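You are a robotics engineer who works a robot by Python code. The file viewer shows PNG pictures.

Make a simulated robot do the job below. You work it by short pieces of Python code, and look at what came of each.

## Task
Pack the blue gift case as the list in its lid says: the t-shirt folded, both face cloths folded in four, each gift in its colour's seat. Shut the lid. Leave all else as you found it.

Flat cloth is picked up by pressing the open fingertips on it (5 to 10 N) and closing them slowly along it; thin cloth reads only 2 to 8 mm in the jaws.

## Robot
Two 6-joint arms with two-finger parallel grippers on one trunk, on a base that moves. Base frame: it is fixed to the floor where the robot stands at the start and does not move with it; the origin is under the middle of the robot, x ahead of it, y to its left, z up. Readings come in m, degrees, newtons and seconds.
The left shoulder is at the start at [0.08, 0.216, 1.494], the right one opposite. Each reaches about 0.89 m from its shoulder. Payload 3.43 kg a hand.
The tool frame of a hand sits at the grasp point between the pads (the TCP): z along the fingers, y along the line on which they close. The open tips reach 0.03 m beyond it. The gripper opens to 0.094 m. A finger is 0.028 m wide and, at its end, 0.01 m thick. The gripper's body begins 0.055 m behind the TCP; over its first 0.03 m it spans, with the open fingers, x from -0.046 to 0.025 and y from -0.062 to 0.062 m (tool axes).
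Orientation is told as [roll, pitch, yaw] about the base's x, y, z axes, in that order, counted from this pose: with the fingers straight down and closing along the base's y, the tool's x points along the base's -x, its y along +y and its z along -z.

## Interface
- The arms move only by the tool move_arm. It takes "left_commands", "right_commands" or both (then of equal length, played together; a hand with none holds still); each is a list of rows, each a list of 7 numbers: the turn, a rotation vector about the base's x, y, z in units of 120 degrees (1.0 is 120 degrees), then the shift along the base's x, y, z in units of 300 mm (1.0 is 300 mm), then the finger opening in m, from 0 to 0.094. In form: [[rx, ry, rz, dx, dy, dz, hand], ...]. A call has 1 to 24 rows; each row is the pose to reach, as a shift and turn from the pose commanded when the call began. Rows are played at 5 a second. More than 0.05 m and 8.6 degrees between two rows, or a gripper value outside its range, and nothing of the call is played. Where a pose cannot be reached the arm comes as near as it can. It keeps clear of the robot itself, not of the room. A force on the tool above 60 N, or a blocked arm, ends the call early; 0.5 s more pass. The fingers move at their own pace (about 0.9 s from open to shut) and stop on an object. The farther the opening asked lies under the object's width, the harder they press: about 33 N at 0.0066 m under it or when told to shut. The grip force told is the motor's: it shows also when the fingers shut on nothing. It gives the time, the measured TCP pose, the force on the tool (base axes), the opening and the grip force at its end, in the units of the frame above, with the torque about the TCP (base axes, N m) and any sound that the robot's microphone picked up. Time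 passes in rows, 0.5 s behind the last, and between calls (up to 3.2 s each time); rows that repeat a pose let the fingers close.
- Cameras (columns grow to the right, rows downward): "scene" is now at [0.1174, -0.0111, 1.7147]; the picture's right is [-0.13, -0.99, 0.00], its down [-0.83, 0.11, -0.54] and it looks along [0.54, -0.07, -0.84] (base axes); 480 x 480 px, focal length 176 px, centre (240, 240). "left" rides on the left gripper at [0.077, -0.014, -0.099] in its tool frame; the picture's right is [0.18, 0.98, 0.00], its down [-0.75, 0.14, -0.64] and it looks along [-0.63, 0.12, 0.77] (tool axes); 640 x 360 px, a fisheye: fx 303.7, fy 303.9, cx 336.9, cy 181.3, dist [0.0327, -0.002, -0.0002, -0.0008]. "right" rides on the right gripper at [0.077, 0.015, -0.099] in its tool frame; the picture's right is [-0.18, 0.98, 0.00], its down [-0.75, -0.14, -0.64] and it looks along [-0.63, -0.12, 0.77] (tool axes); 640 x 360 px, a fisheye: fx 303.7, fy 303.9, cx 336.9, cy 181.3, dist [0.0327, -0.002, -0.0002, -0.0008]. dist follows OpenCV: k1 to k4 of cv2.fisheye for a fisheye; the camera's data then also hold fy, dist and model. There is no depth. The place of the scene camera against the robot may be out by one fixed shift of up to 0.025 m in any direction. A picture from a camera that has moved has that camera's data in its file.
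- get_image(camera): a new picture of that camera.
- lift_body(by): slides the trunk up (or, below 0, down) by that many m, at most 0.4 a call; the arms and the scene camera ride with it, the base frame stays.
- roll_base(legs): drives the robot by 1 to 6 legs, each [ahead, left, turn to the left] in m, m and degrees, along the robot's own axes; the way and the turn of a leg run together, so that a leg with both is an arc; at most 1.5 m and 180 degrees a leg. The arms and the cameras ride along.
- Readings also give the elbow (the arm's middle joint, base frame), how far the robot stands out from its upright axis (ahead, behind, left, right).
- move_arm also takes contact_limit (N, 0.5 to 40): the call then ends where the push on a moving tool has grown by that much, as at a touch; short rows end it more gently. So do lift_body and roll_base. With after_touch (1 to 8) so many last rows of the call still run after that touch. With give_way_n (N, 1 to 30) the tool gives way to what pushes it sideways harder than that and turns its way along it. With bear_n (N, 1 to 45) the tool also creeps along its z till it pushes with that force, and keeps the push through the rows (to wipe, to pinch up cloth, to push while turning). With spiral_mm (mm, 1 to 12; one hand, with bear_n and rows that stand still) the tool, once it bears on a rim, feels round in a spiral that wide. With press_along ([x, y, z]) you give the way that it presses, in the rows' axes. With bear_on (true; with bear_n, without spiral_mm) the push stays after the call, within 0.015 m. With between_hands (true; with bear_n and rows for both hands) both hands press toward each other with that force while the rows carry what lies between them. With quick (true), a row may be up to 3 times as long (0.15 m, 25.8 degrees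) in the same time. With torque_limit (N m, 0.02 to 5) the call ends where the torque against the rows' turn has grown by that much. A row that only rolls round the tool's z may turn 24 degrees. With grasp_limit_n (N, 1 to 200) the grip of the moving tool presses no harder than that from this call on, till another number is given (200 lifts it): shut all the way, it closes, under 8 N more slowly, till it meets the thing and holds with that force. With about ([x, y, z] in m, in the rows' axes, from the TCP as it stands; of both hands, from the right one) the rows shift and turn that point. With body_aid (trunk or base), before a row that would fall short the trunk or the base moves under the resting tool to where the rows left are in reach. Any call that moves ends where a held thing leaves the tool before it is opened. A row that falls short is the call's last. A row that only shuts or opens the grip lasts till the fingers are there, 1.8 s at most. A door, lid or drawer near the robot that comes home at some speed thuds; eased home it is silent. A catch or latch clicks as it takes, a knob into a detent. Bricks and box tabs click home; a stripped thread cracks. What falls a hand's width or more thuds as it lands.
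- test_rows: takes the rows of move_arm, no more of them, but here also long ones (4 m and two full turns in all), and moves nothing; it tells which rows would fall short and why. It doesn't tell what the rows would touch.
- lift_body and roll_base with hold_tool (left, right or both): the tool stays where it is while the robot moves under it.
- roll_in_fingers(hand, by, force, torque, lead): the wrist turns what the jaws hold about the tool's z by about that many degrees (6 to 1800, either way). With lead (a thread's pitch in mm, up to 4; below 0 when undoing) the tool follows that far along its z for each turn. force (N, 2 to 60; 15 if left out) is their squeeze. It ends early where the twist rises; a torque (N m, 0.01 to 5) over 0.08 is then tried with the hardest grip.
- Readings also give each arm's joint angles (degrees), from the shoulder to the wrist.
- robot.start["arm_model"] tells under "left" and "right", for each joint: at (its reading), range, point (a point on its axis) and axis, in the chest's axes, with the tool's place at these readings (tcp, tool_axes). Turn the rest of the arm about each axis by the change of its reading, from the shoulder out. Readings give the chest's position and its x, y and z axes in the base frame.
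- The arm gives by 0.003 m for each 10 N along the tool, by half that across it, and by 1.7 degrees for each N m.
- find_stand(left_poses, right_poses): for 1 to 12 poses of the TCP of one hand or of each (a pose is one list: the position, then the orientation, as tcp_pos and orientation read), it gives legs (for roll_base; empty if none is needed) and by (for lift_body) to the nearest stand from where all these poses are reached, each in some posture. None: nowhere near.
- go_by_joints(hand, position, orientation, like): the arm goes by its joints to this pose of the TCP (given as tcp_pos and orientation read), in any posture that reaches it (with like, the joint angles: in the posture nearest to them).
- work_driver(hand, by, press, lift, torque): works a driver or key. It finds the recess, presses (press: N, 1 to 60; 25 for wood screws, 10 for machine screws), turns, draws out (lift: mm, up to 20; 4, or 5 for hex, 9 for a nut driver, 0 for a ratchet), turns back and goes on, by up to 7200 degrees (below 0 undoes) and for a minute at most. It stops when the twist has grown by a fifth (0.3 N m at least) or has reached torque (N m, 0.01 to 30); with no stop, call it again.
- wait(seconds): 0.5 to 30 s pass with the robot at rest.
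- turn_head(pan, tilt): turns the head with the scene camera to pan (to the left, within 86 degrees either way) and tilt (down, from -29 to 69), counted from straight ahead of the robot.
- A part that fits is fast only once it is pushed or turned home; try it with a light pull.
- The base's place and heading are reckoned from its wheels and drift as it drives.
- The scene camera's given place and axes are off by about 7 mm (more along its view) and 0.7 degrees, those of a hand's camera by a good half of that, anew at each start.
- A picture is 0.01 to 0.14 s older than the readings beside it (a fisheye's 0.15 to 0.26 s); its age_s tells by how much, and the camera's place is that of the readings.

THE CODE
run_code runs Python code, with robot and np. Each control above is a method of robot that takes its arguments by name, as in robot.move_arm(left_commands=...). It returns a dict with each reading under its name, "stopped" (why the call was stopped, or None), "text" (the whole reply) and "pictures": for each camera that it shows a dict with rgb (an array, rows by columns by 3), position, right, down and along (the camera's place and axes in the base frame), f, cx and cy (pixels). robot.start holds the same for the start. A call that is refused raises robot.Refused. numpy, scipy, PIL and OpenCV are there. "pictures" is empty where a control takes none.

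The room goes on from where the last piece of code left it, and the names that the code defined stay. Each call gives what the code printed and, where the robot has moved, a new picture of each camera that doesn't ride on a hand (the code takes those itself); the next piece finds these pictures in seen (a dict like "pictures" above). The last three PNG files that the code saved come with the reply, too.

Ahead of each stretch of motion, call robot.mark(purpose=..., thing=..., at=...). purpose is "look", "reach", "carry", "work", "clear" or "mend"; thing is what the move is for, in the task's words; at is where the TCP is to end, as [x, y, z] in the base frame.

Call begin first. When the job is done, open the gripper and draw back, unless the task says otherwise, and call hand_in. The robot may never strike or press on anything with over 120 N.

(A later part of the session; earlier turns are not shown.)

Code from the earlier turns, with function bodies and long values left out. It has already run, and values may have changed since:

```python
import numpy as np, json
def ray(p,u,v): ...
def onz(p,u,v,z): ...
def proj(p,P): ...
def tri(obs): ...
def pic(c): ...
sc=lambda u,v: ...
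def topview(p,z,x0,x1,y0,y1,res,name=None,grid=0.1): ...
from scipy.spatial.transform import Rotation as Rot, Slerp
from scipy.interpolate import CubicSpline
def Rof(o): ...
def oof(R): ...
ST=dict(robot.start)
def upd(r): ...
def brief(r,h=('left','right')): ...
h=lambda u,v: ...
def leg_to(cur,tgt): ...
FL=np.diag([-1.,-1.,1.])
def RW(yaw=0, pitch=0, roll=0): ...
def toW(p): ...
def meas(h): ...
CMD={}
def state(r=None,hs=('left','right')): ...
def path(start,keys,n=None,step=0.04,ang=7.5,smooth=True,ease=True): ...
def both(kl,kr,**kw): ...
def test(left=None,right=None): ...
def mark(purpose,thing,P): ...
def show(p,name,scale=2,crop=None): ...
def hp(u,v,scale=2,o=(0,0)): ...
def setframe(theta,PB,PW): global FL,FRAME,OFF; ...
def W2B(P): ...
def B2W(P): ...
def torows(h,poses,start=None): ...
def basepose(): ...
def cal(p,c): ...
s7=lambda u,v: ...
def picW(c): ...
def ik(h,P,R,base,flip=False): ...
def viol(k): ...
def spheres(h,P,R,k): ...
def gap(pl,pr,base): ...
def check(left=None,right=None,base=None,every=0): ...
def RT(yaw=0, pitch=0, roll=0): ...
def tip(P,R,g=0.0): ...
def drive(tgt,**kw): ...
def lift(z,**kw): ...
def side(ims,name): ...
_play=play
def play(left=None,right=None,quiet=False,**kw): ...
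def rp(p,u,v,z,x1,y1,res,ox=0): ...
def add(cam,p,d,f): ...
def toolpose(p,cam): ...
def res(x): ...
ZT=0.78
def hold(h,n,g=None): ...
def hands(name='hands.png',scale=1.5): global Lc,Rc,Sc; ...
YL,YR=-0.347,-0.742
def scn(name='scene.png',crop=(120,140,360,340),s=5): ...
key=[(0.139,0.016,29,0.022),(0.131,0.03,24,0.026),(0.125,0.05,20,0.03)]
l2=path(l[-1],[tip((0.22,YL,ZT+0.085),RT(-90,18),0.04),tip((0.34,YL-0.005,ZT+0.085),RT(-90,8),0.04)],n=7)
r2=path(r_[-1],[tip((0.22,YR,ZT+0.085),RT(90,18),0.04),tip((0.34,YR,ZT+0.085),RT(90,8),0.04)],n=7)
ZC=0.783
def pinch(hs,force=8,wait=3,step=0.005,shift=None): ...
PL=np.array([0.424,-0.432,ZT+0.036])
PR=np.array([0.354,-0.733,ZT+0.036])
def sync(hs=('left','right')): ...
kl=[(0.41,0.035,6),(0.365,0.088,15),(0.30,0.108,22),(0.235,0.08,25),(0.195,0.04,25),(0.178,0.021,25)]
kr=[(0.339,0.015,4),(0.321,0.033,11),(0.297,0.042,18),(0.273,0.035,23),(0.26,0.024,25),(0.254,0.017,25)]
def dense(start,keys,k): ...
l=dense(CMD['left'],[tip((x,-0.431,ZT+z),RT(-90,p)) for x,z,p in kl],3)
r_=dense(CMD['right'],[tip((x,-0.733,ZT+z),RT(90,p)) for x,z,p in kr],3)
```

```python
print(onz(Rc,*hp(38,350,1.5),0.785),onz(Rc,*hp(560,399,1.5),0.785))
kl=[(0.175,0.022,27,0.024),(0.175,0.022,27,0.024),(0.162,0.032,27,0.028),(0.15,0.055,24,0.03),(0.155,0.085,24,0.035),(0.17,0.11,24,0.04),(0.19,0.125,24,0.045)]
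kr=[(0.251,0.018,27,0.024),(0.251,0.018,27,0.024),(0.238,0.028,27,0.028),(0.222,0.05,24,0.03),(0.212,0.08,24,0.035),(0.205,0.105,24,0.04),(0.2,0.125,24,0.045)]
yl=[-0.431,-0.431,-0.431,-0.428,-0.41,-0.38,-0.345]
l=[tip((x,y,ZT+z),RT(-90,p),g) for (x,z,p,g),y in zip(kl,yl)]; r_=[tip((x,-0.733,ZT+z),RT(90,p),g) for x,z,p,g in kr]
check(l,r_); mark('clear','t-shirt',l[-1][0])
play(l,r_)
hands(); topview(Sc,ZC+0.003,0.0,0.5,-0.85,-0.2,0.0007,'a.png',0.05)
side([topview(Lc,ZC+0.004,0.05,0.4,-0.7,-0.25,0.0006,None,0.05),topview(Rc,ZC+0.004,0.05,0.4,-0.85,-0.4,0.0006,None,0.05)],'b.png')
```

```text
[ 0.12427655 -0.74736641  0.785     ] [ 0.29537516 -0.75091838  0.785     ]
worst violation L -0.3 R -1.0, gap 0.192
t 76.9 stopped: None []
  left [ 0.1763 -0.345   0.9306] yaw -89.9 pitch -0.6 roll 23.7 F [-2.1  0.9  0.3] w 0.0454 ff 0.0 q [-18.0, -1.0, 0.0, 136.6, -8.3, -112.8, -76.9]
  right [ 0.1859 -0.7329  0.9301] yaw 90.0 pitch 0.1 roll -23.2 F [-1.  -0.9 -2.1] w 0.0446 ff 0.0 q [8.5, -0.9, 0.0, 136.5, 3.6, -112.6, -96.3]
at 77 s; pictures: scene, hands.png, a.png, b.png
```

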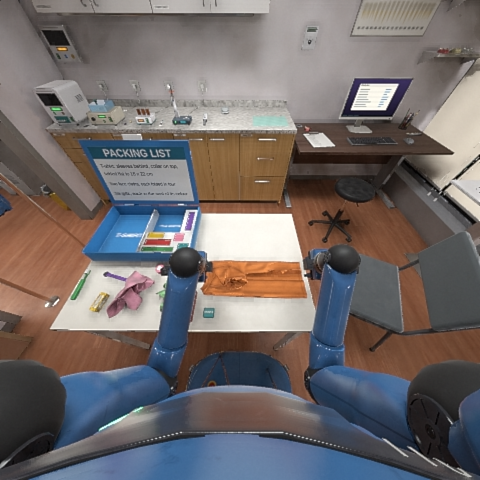

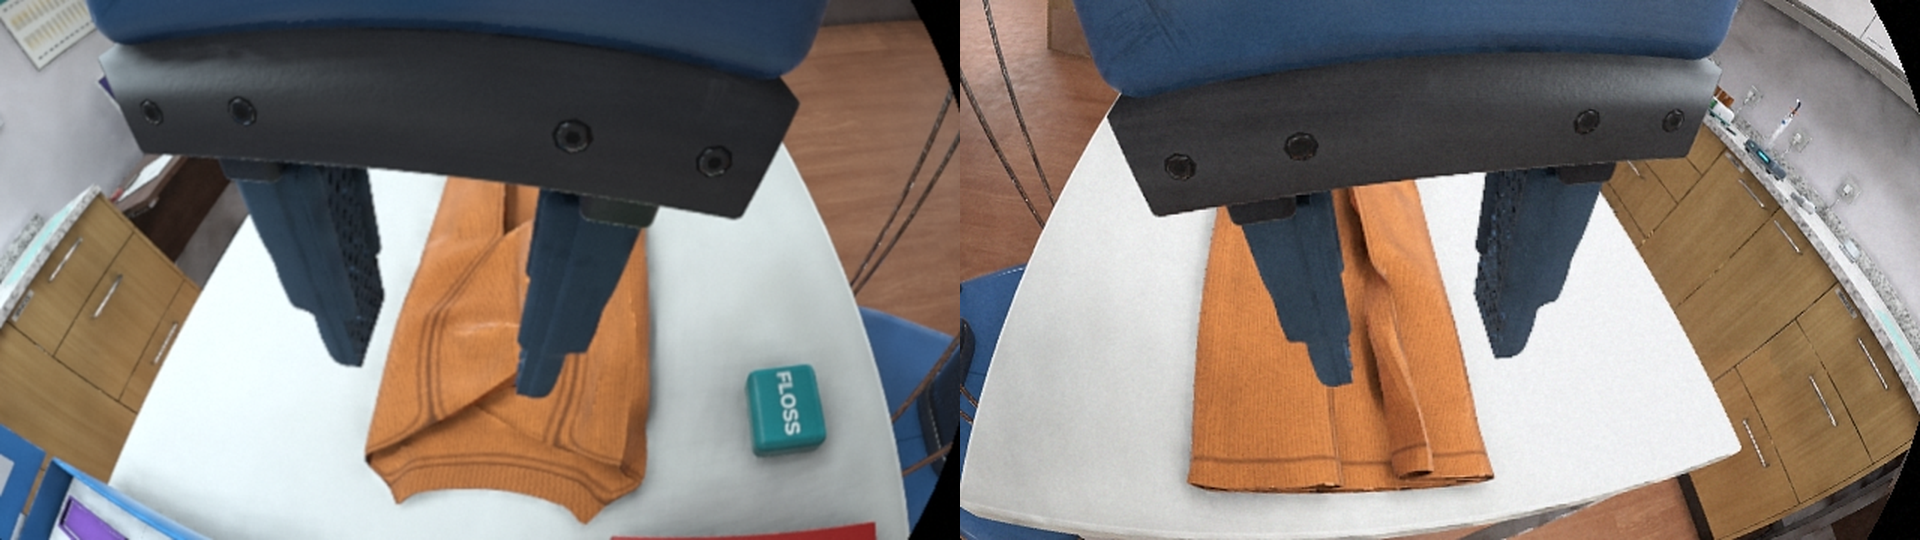

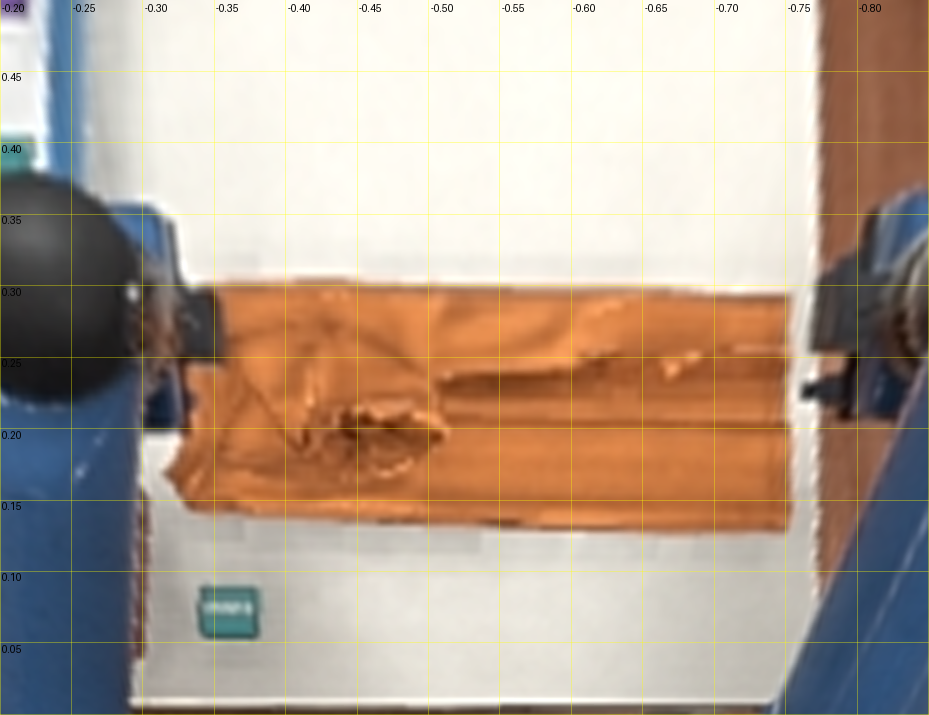

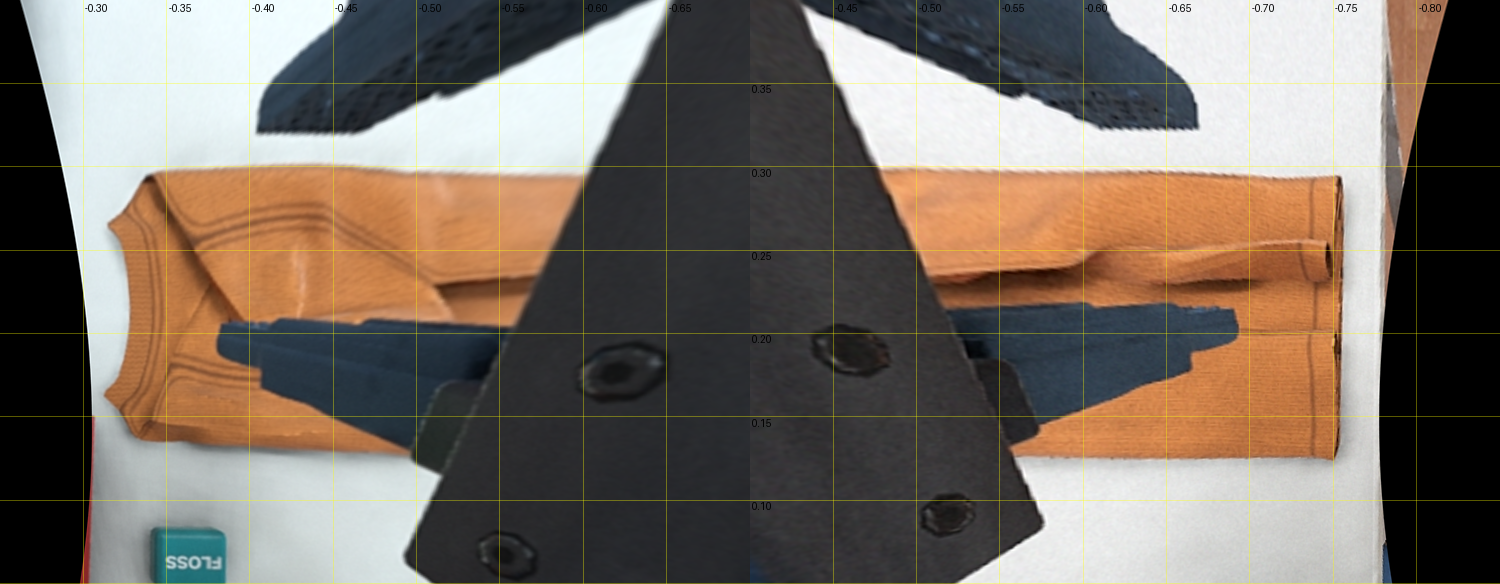

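```python
mark('reach','t-shirt',[0.215,-0.385,0.87])
lift(1.335)
l,r_=both([tip((0.215,-0.375,ZT+0.06),RT(-90,6),0.094)],[tip((0.21,-0.725,ZT+0.06),RT(90,6),0.094)],step=0.025)
check(l,r_); play(l,r_)
hands(); topview(Sc,ZC+0.003,0.0,0.5,-0.85,-0.2,0.0007,'a.png',0.05)
show(Lc,'b.png',4,(150,80,500,340))
```

```text
None base [-0.252 -0.476  0.064  1.334]
worst violation L -0.8 R -0.9, gap 0.249
t 80.2 stopped: None []
  left [ 0.2127 -0.3747  0.8696] yaw -90.0 pitch 0.1 roll 6.1 F [1.  0.9 1.2] w 0.094 ff 0.1 q [-17.4, 6.1, 0.0, 108.0, -1.8, -108.2, -73.2]
  right [ 0.2067 -0.7248  0.8695] yaw 89.9 pitch 0.1 roll -6.2 F [-0.7 -0.9 -1.1] w 0.0936 ff 0.1 q [5.3, 2.6, 0.0, 112.1, 0.6, -108.6, -95.0]
at 80 s; pictures: scene, hands.png, a.png, b.png
```

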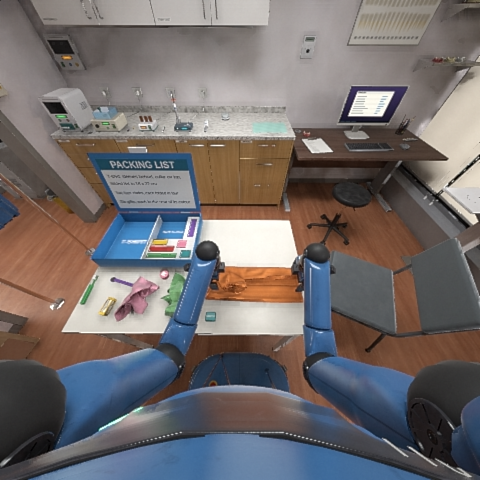

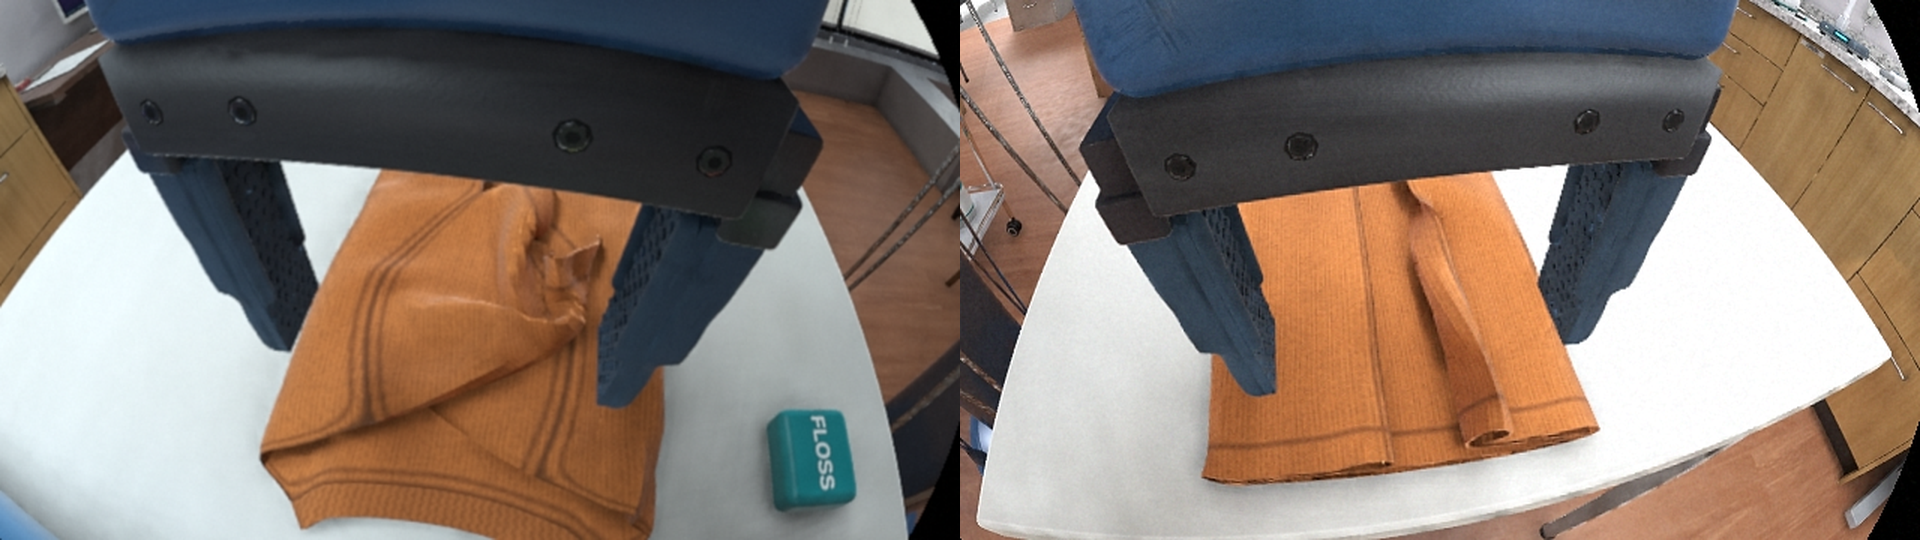

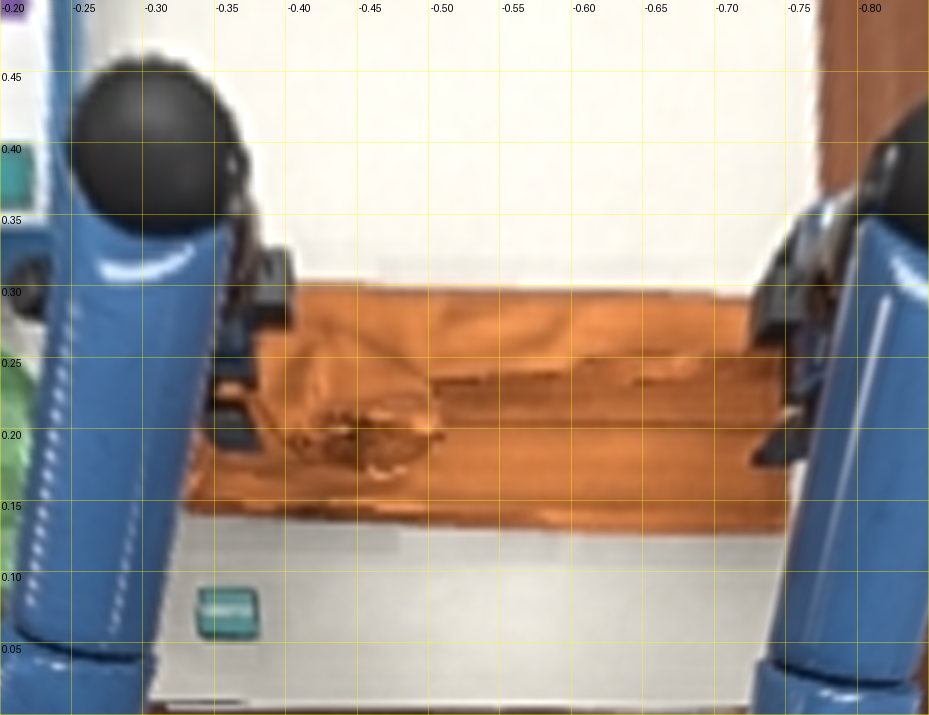

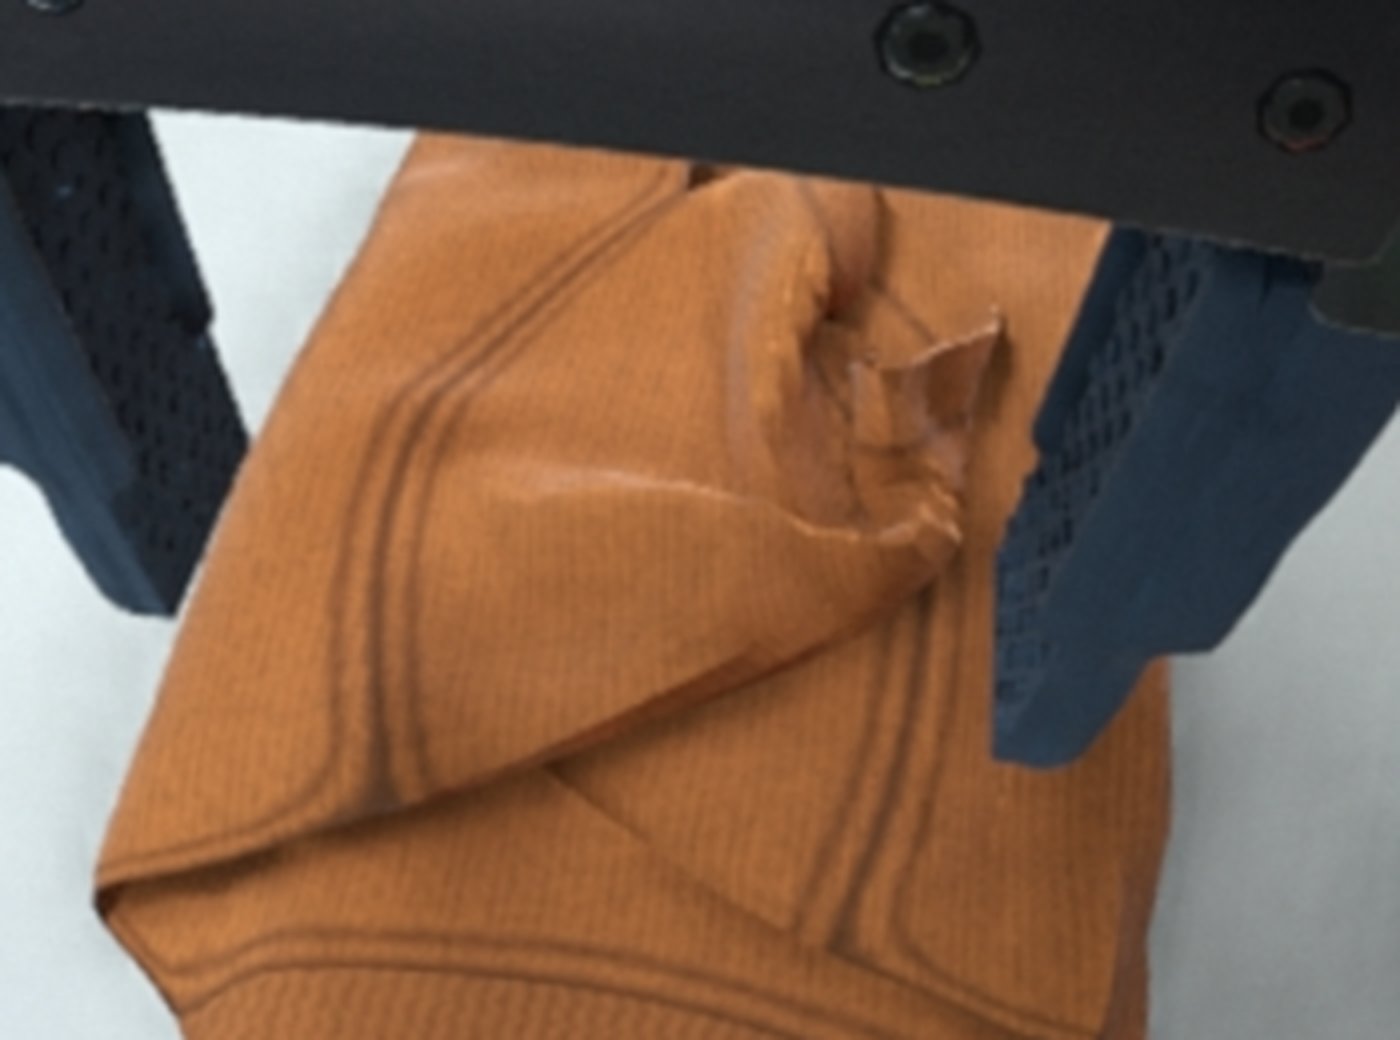

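```python
def onpl(p,u,v,ax,val):
    d=ray(p,u,v); o=np.array(p['position']); return o+d*(val-o[ax])/d[ax]
show(Rc,'a.png',8,(250,240,440,320))
for n,uv in dict(rolltop=(547,432),rollcrest=(505,446),flap=(590,429),farfold=(638,431),nearflap=(420,462),nearfold=(243,478)).items(): print(n,onpl(Rc,*hp(*uv,1.5),1,-0.749).round(4))
for n,uv in dict(lump=(810,270),tipc=(998,315),c2=(955,535),ridge=(740,380)).items(): print(n,[onz(Lc,*hp(*uv,4,(150,80)),z).round(3)[:2] for z in(0.79,0.80)])
```

```text
rolltop [ 0.2463 -0.749   0.7988]
rollcrest [ 0.2306 -0.749   0.7902]
flap [ 0.269  -0.749   0.7905]
farfold [ 0.3058 -0.749   0.7674]
nearflap [ 0.1961 -0.749   0.7858]
nearfold [ 0.124  -0.749   0.7835]
lump [array([ 0.198, -0.483]), array([ 0.198, -0.473])]
tipc [array([ 0.161, -0.474]), array([ 0.162, -0.464])]
c2 [array([ 0.169, -0.422]), array([ 0.17 , -0.415])]
ridge [array([ 0.209, -0.453]), array([ 0.208, -0.444])]
at 80 s; pictures: a.png
```

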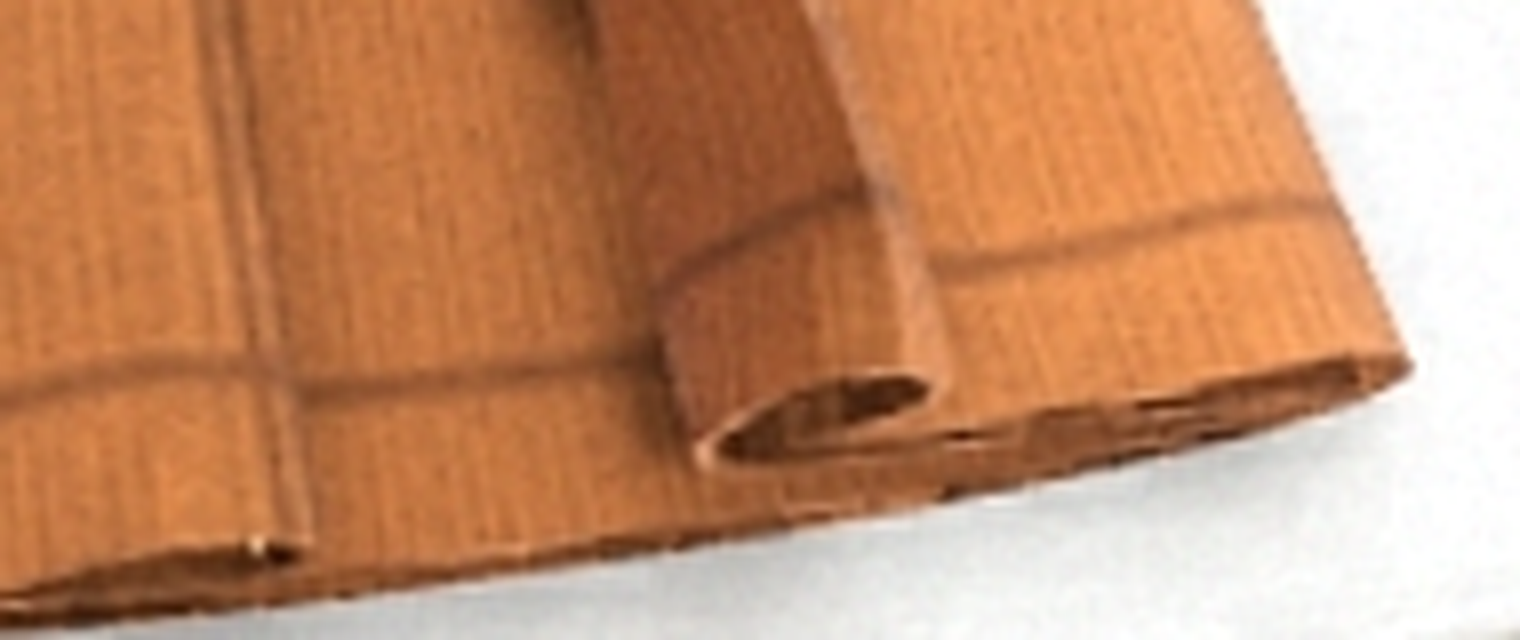

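```python
PL=np.array([0.238,-0.45,ZT+0.044]); PR=np.array([0.274,-0.728,ZT+0.041])
l,r_=both([(PL+[0,0.005,0.028],RT(-90,2),0.012),(PL,RT(-90),0.004)],[(PR+[0,0,0.028],RT(90,2),0.012),(PR,RT(90),0.004)],step=0.018)
check(l,r_); mark('work','t-shirt',PL); play(l,r_)
def spread(h,g1,fix,n=12,wait=3):
    p,R,g=CMD[h]; return [(p,R,g)]*wait+[(p+np.array(fix)*(x-g)/2,R,float(x)) for x in np.linspace(max(g,0.012),g1,n)]
r=_play(spread('left',0.088,[-1,0,0]),spread('right',0.07,[-1,0,0]),bear_n=4)
hands(); topview(Sc,ZC+0.003,0.0,0.5,-0.85,-0.2,0.0007,'a.png',0.05)
```

```text
worst violation L -4.6 R -4.3, gap 0.175
t 82.9 stopped: None []
  left [ 0.2383 -0.4496  0.8243] yaw -89.9 pitch 0.1 roll 0.0 F [-0.3  0.2  0.5] w 0.004 ff 0.0 q [-24.7, 15.6, 0.0, 87.1, 0.1, -102.7, -65.2]
  right [ 0.2738 -0.7276  0.8208] yaw 90.0 pitch 0.1 roll 0.0 F [ 0.  -1.9 -1. ] w 0.0032 ff 0.0 q [4.6, 14.8, 0.0, 87.7, 0.1, -102.4, -94.6]
t 86.4 stopped: None []
  left [ 0.1967 -0.4499  0.8169] yaw -90.0 pitch 0.3 roll 0.3 F [0.  1.2 4.6] w 0.088 ff 0.0 q [-27.2, 9.4, 0.0, 94.2, 0.1, -103.3, -62.8]
  right [ 0.2421 -0.7275  0.8143] yaw 89.9 pitch -0.1 roll 0.2 F [ 1.7 -1.7  4.3] w 0.07 ff 0.1 q [4.9, 9.8, 0.0, 93.2, -0.1, -103.3, -94.8]
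at 86 s; pictures: scene, hands.png, a.png
```

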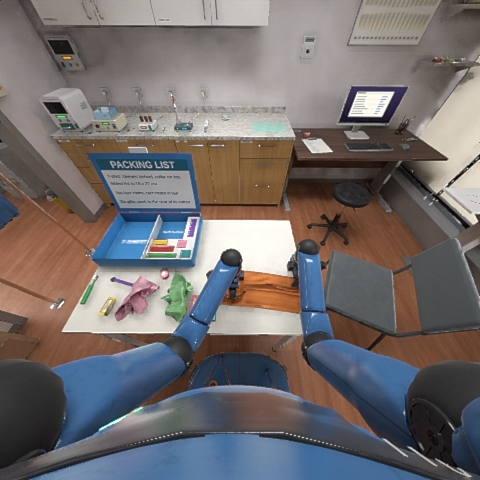

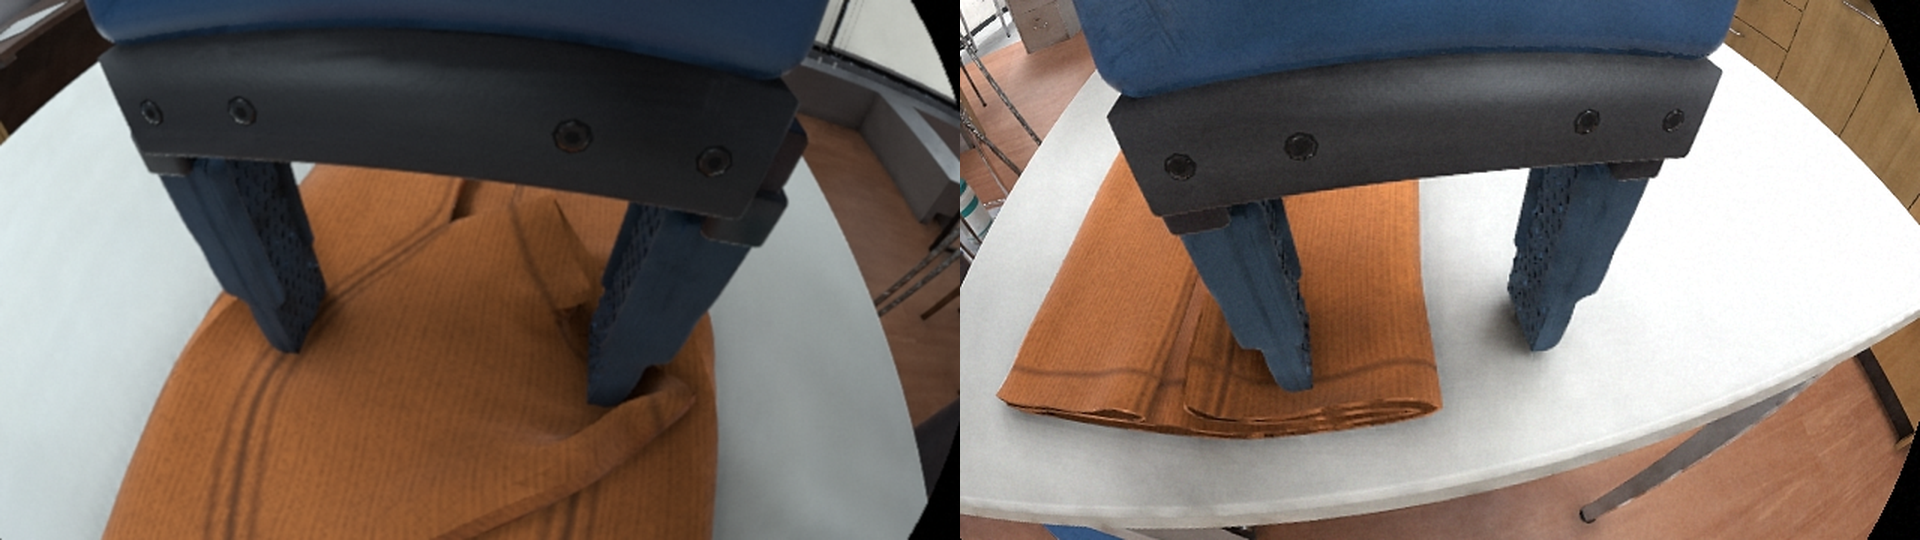

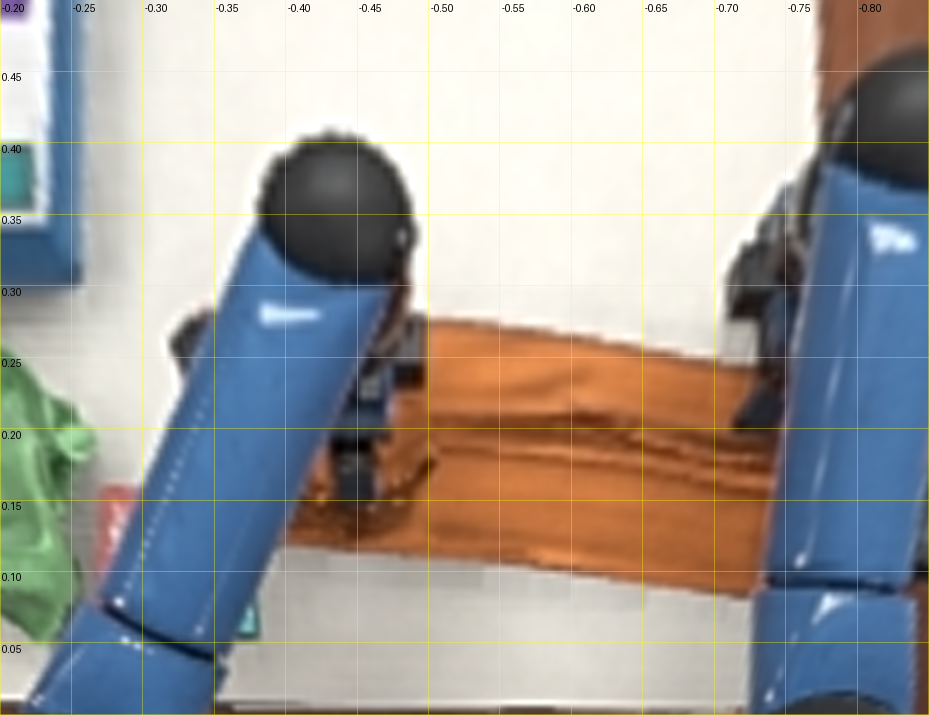

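```python
sync()
l,r_=both([tip((0.197,-0.45,ZT+0.03),RT(-90,2),0.088),tip((0.205,-0.39,ZT+0.05),RT(-94,4),0.09)],[tip((0.24,-0.728,ZT+0.028),RT(90,2),0.072),tip((0.17,-0.715,ZT+0.05),RT(84,6),0.09)],step=0.02)
check(l,r_); mark('reach','t-shirt',l[-1][0]); play(l,r_)
hands(); topview(Sc,ZC+0.003,0.0,0.5,-0.85,-0.2,0.0007,'a.png',0.05)
side([topview(Lc,ZC+0.003,0.03,0.35,-0.65,-0.25,0.0005,None,0.05),topview(Rc,ZC+0.003,0.03,0.35,-0.82,-0.42,0.0005,None,0.05)],'b.png')
```

```text
worst violation L -4.4 R -5.0, gap 0.174
t 88.2 stopped: None []
  left [ 0.2024 -0.3898  0.8602] yaw -93.7 pitch -0.3 roll 3.6 F [-0.4  0.1  0.9] w 0.0882 ff 0.0 q [-19.7, 6.2, 0.0, 106.2, -1.4, -109.1, -74.5]
  right [ 0.1657 -0.7155  0.8577] yaw 83.9 pitch 0.6 roll -6.4 F [-0.2 -1.5 -0.9] w 0.0902 ff 0.0 q [4.3, -4.5, 0.0, 117.8, 0.4, -106.8, -87.9]
at 88 s; pictures: scene, hands.png, a.png, b.png
```

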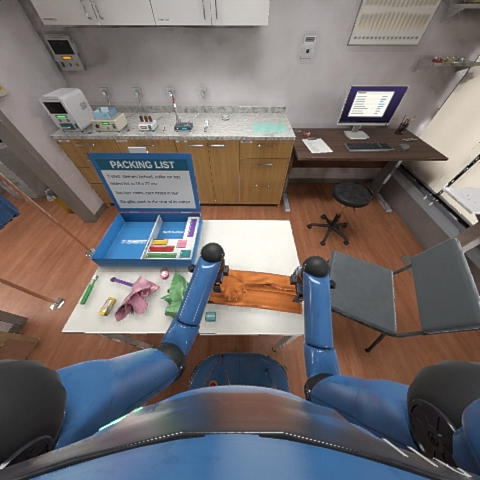

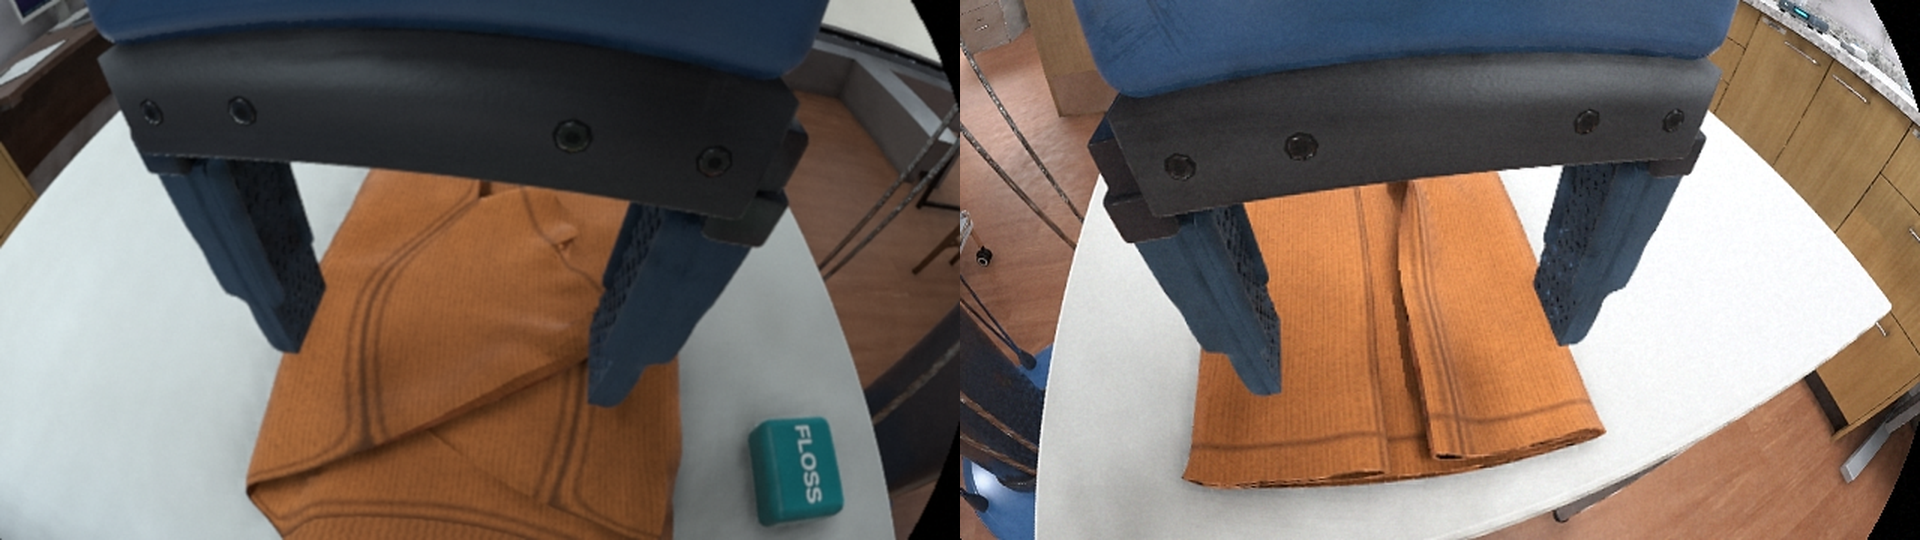

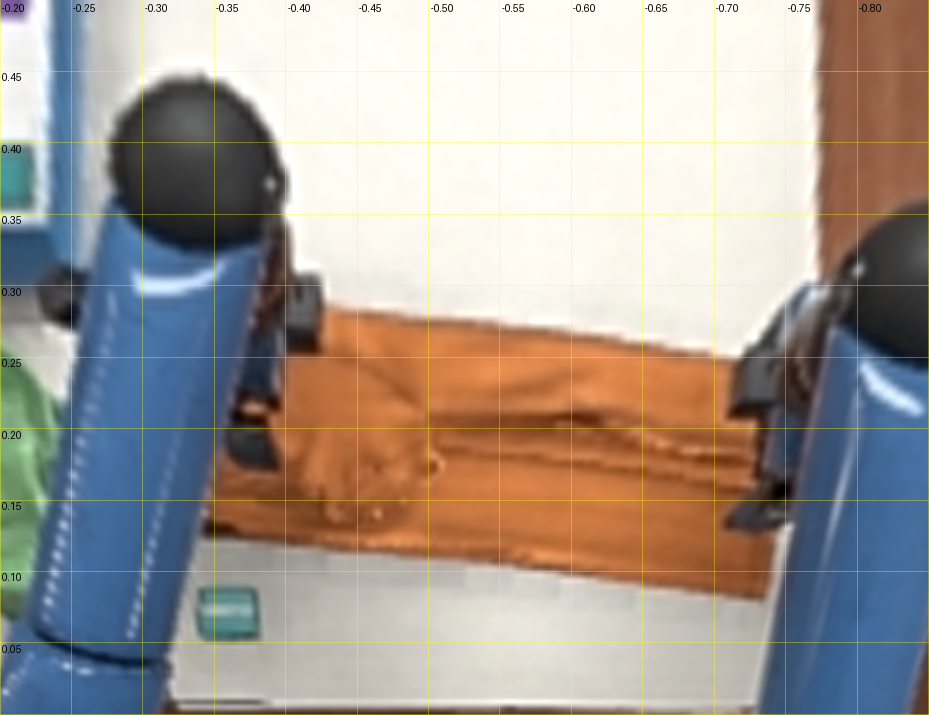

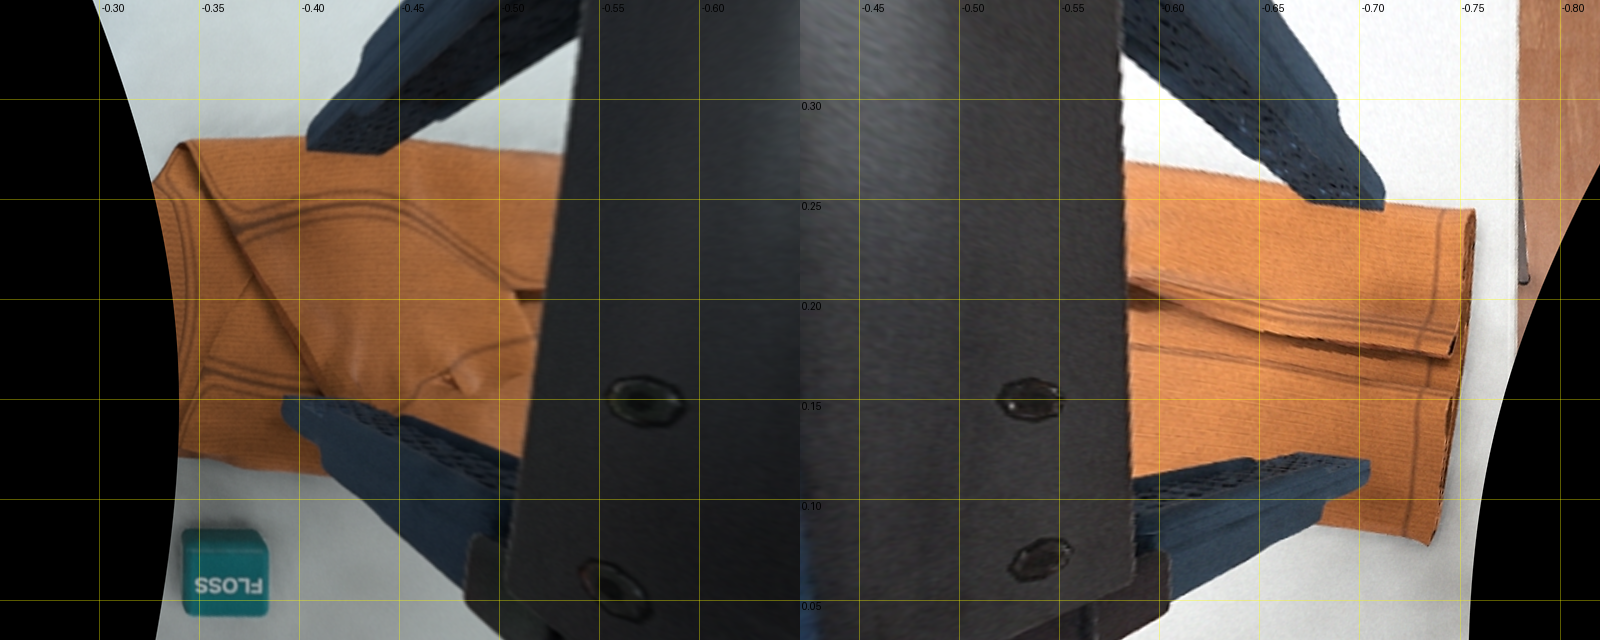

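```python
def strip_pose(c,th,z):
    u=np.array([np.cos(np.radians(th)),np.sin(np.radians(th))])
    return (np.r_[np.array(c)+0.154*u,z+0.002],RT(th-180),0.09),(np.r_[np.array(c)-0.173*u,z],RT(th),0.09)
ths=[84.4,110,135,160,180]; cs_=[(0.181,-0.543),(0.27,-0.56),(0.275,-0.565),(0.235,-0.545),(0.193,-0.53)]
f=CubicSpline(ths,cs_); z=ZT+0.04
u=np.linspace(0,1,21)[1:]; u=0.6*u+0.4*(3*u**2-2*u**3); TH=84.4+(180-84.4)*u
Z=[strip_pose(f(t),t,z) for t in TH]; l0,r0=strip_pose(cs_[0],84.4,z)
l,r_=both([l0],[r0],step=0.015)
check(l+[q[0] for q in Z],r_+[q[1] for q in Z],every=4)
print(test(l[-1:]+[q[0] for q in Z],r_[-1:]+[q[1] for q in Z]))
```

```text
0 [ 0.2  -0.39  0.85] [ -20.    6.  104.    1. -108.   75.] 0.478 | [ 0.17 -0.72  0.85] [   4.   -4.  115.    0. -107.  -88.] 0.43 gap 0.228 el z 0.98 0.97
4 [ 0.21 -0.39  0.82] [ -19.    8.   96.    0. -105.   70.] 0.509 | [ 0.22 -0.72  0.82] [   4.    6.   99.    0. -105.  -95.] 0.499 gap 0.226 el z 0.98 0.98
8 [ 0.22 -0.42  0.82] [ -22.   10.   94.    0. -104.   49.] 0.519 | [ 0.33 -0.72  0.82] [   4.   24.   74.    0.  -98. -113.] 0.589 gap 0.201 el z 0.98 1.02
12 [ 0.17 -0.45  0.82] [ -29.    7.   99.    0. -105.   19.] 0.5 | [ 0.39 -0.69  0.82] [   0.   37.   52.    0.  -89. -132.] 0.644 gap 0.144 el z 0.98 1.07
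16 [ 0.11 -0.48  0.82] [ -39.    1.  106.    0. -106.  -13.] 0.471 | [ 0.4  -0.62  0.82] [  -7.   40.   46.    0.  -86. -148.] 0.655 gap 0.077 el z 0.97 1.08
20 [ 0.05 -0.52  0.82] [ -48.   -2.  109.    0. -107.  -42.] 0.458 | [ 0.38 -0.55  0.82] [ -14.   38.   51.    0.  -89. -159.] 0.646 gap 0.015 el z 0.97 1.07
22 [ 0.04 -0.53  0.82] [ -52.   -2.  108.    0. -107.  -52.] 0.46 | [ 0.37 -0.53  0.82] [ -17.   36.   53.    0.  -90. -163.] 0.641 gap -0.008 el z 0.97 1.06
worst violation L -5.4 R -4.8, gap -0.008
every row is in reach
at 88 s; pictures: scene
```

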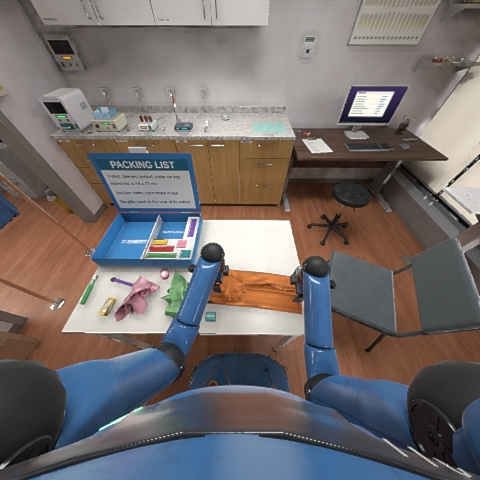

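```python
outline=np.array([[0.228,0.053],[0.203,0.085],[0.1,0.085],[0.228,-0.053],[0.203,-0.085],[0.1,-0.085],[0.0,-0.085],[0,0.085],[0.215,0]])
def floss_gap(c,th):
    u=np.array([np.cos(np.radians(th)),np.sin(np.radians(th))]); n=np.array([-u[1],u[0]]); P=c+outline[:,:1]*u+outline[:,1:]*n
    d=np.maximum(np.abs(P-[0.065,-0.362])-[0.021,0.023],0); return np.hypot(*d.T).min()
def mk(cs_,pit):
    f=CubicSpline(ths,cs_); out=[]
    for t in TH:
        a,b=strip_pose(f(t),t,z); p=pit*np.clip((t-120)/60,0,1)
        R=RW(t-180,p); a=(a[0]+[0,0,-0.03]-0.03*R[:,2]+[0,0,0.014*np.sin(np.radians(p))],R,a[2]); out.append((a,b))
    return out,min(floss_gap(f(t),t) for t in TH)
for cs_ in([(0.181,-0.543),(0.27,-0.56),(0.28,-0.57),(0.25,-0.545),(0.193,-0.51)],[(0.181,-0.543),(0.27,-0.56),(0.28,-0.575),(0.245,-0.555),(0.193,-0.515)]):
    for pit in(0,12,20):
        Z,fg=mk(cs_,pit); print(pit,'floss',round(fg,3),end=' '); check([q[0] for q in Z],[q[1] for q in Z])
```

```text
0 floss 0.011 worst violation L -6.1 R -3.1, gap 0.004
12 floss 0.011 worst violation L -7.8 R -3.1, gap 0.025
20 floss 0.011 worst violation L -7.8 R -3.1, gap 0.047
0 floss 0.02 worst violation L -6.2 R -4.9, gap 0.001
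12 floss 0.02 worst violation L -7.8 R -4.9, gap 0.022
20 floss 0.02 worst violation L -7.8 R -4.9, gap 0.044
at 88 s; pictures: none, as the robot has not moved
```

```python
Z,fg=mk(cs_,15)
mark('work','t-shirt',Z[-1][0][0])
play(l,r_)
dl=[l[-1]]*3+[q[0] for q in Z]; dr=[r_[-1]]*3+[q[1] for q in Z]
print(test(dl,dr))
r=play(dl,dr,bear_n=5)
hands(); topview(Sc,ZC+0.003,-0.1,0.5,-0.85,-0.2,0.0007,'a.png',0.05)
```

```text
t 89.3 stopped: None []
  left [ 0.1961 -0.3896  0.8216] yaw -95.4 pitch -0.1 roll -0.3 F [-0.1 -0.9 -0.4] w 0.0882 ff 0.1 q [-19.4, 6.1, 0.0, 99.4, 0.0, -105.7, -76.0]
  right [ 0.1633 -0.7153  0.8176] yaw 84.4 pitch -0.0 roll -0.3 F [ 0.  -0.4 -0.9] w 0.0902 ff 0.0 q [4.0, -2.9, 0.0, 108.9, 0.0, -105.7, -88.3]
every row is in reach
t 94.4 stopped: None []
  left [ 0.0326 -0.5166  0.8158] yaw -0.1 pitch 15.0 roll 0.0 F [ 3.8  1.4 12.6] w 0.0882 ff 0.6 q [-59.2, -8.8, 0.0, 113.2, -12.9, -96.4, 56.8]
  right [ 0.3653 -0.5149  0.8149] yaw 179.8 pitch -0.3 roll -0.1 F [ 0.8 -3.2  6.2] w 0.0902 ff 0.1 q [-18.2, 37.3, 0.0, 50.5, 0.0, -87.5, -161.6]
at 94 s; pictures: scene, hands.png, a.png
```

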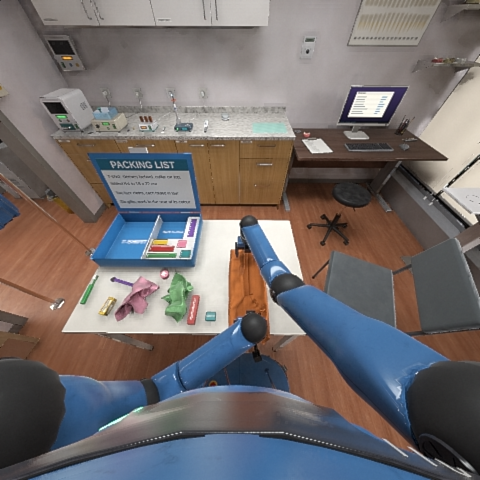

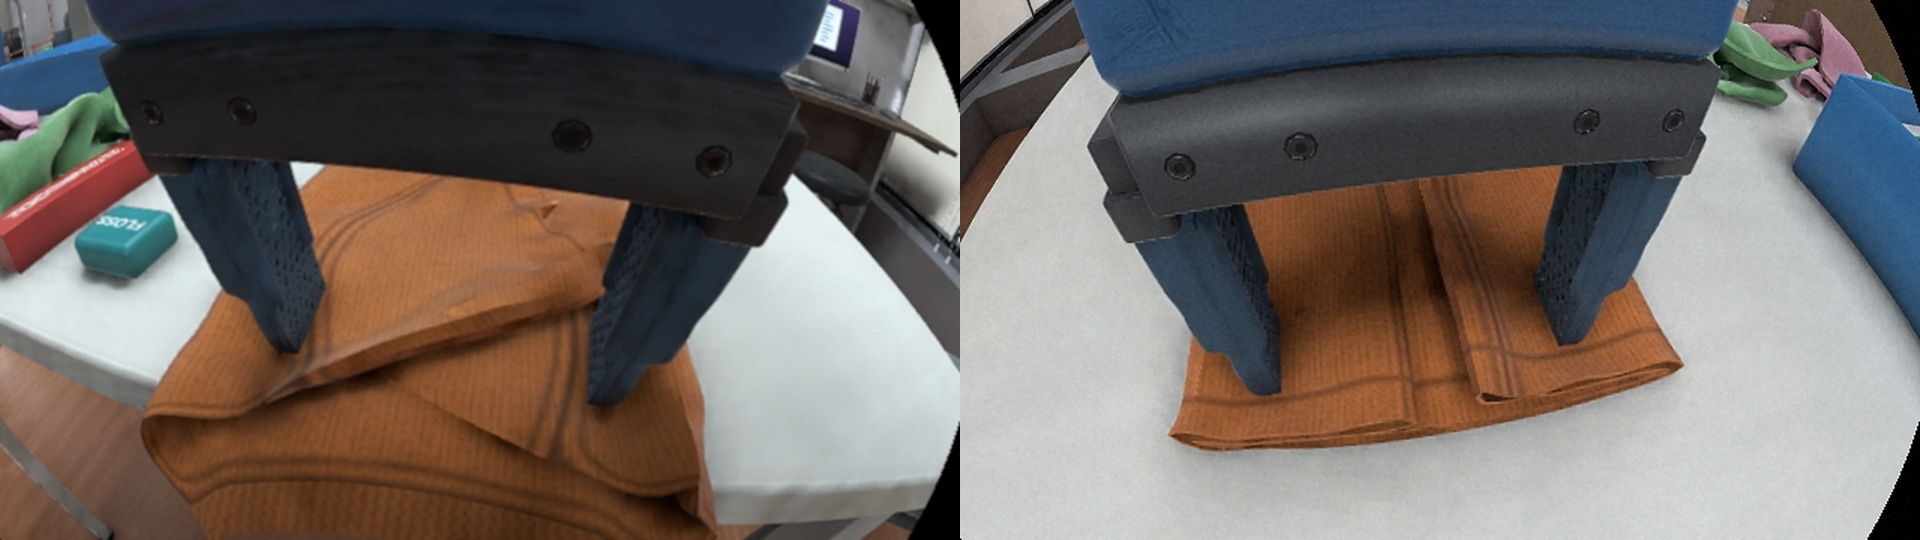

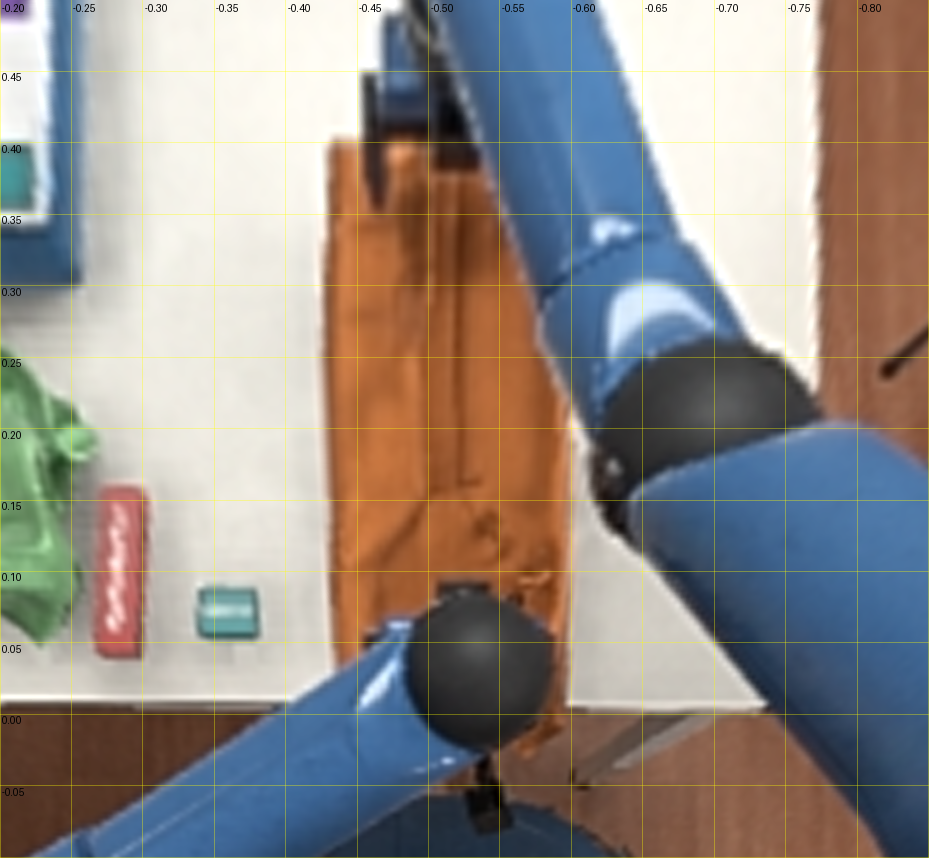

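```python
print('hem corners',onz(Rc,*hp(210,435,1.5),0.785),onz(Rc,*hp(724,366,1.5),0.785))
sync()
kl=[tip((0.045,-0.51,ZT+0.045),RW(-3,15),0.085),tip((0.12,-0.44,ZT+0.075),RT(-35,12),0.06),tip((0.26,-0.435,ZT+0.07),RT(-72,5),0.04),tip((0.376,-0.451,ZT+0.035),RT(-90),0.028)]
kr=[tip((0.366,-0.517,ZT+0.04),RT(177),0.088),tip((0.372,-0.57,ZT+0.06),RT(145),0.06),tip((0.375,-0.585,ZT+0.055),RT(108),0.04),tip((0.376,-0.575,ZT+0.035),RT(90),0.028)]
l,r_=both(kl,kr,step=0.035); check(l,r_); print(len(l))
mark('reach','t-shirt',l[-1][0]); play(l,r_)
hands()
side([topview(Lc,ZC+0.002,0.25,0.5,-0.62,-0.37,0.0004,None,0.025),topview(Rc,ZC+0.002,0.25,0.5,-0.67,-0.42,0.0004,None,0.025)],'b.png')
topview(Sc,ZC+0.003,-0.1,0.5,-0.85,-0.2,0.0007,'a.png',0.05)
```

```text
hem corners [ 0.38844255 -0.59796944  0.785     ] [ 0.39706427 -0.42646587  0.785     ]
worst violation L -4.1 R -8.0, gap 0.024
15
t 98.9 stopped: None []
  left [ 0.3741 -0.4497  0.8424] yaw -90.0 pitch -0.1 roll -0.5 F [-0.   0.7 -0.7] w 0.0272 ff 0.0 q [-19.1, 40.1, 0.0, 50.6, 0.0, -91.2, -70.9]
  right [ 0.3751 -0.5751  0.8441] yaw 90.2 pitch 0.3 roll 0.0 F [ 0.7 -1.2 -1. ] w 0.0282 ff 0.1 q [-11.9, 35.2, 0.0, 59.7, 0.3, -94.8, -78.2]
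at 99 s; pictures: scene, hands.png, b.png, a.png
```

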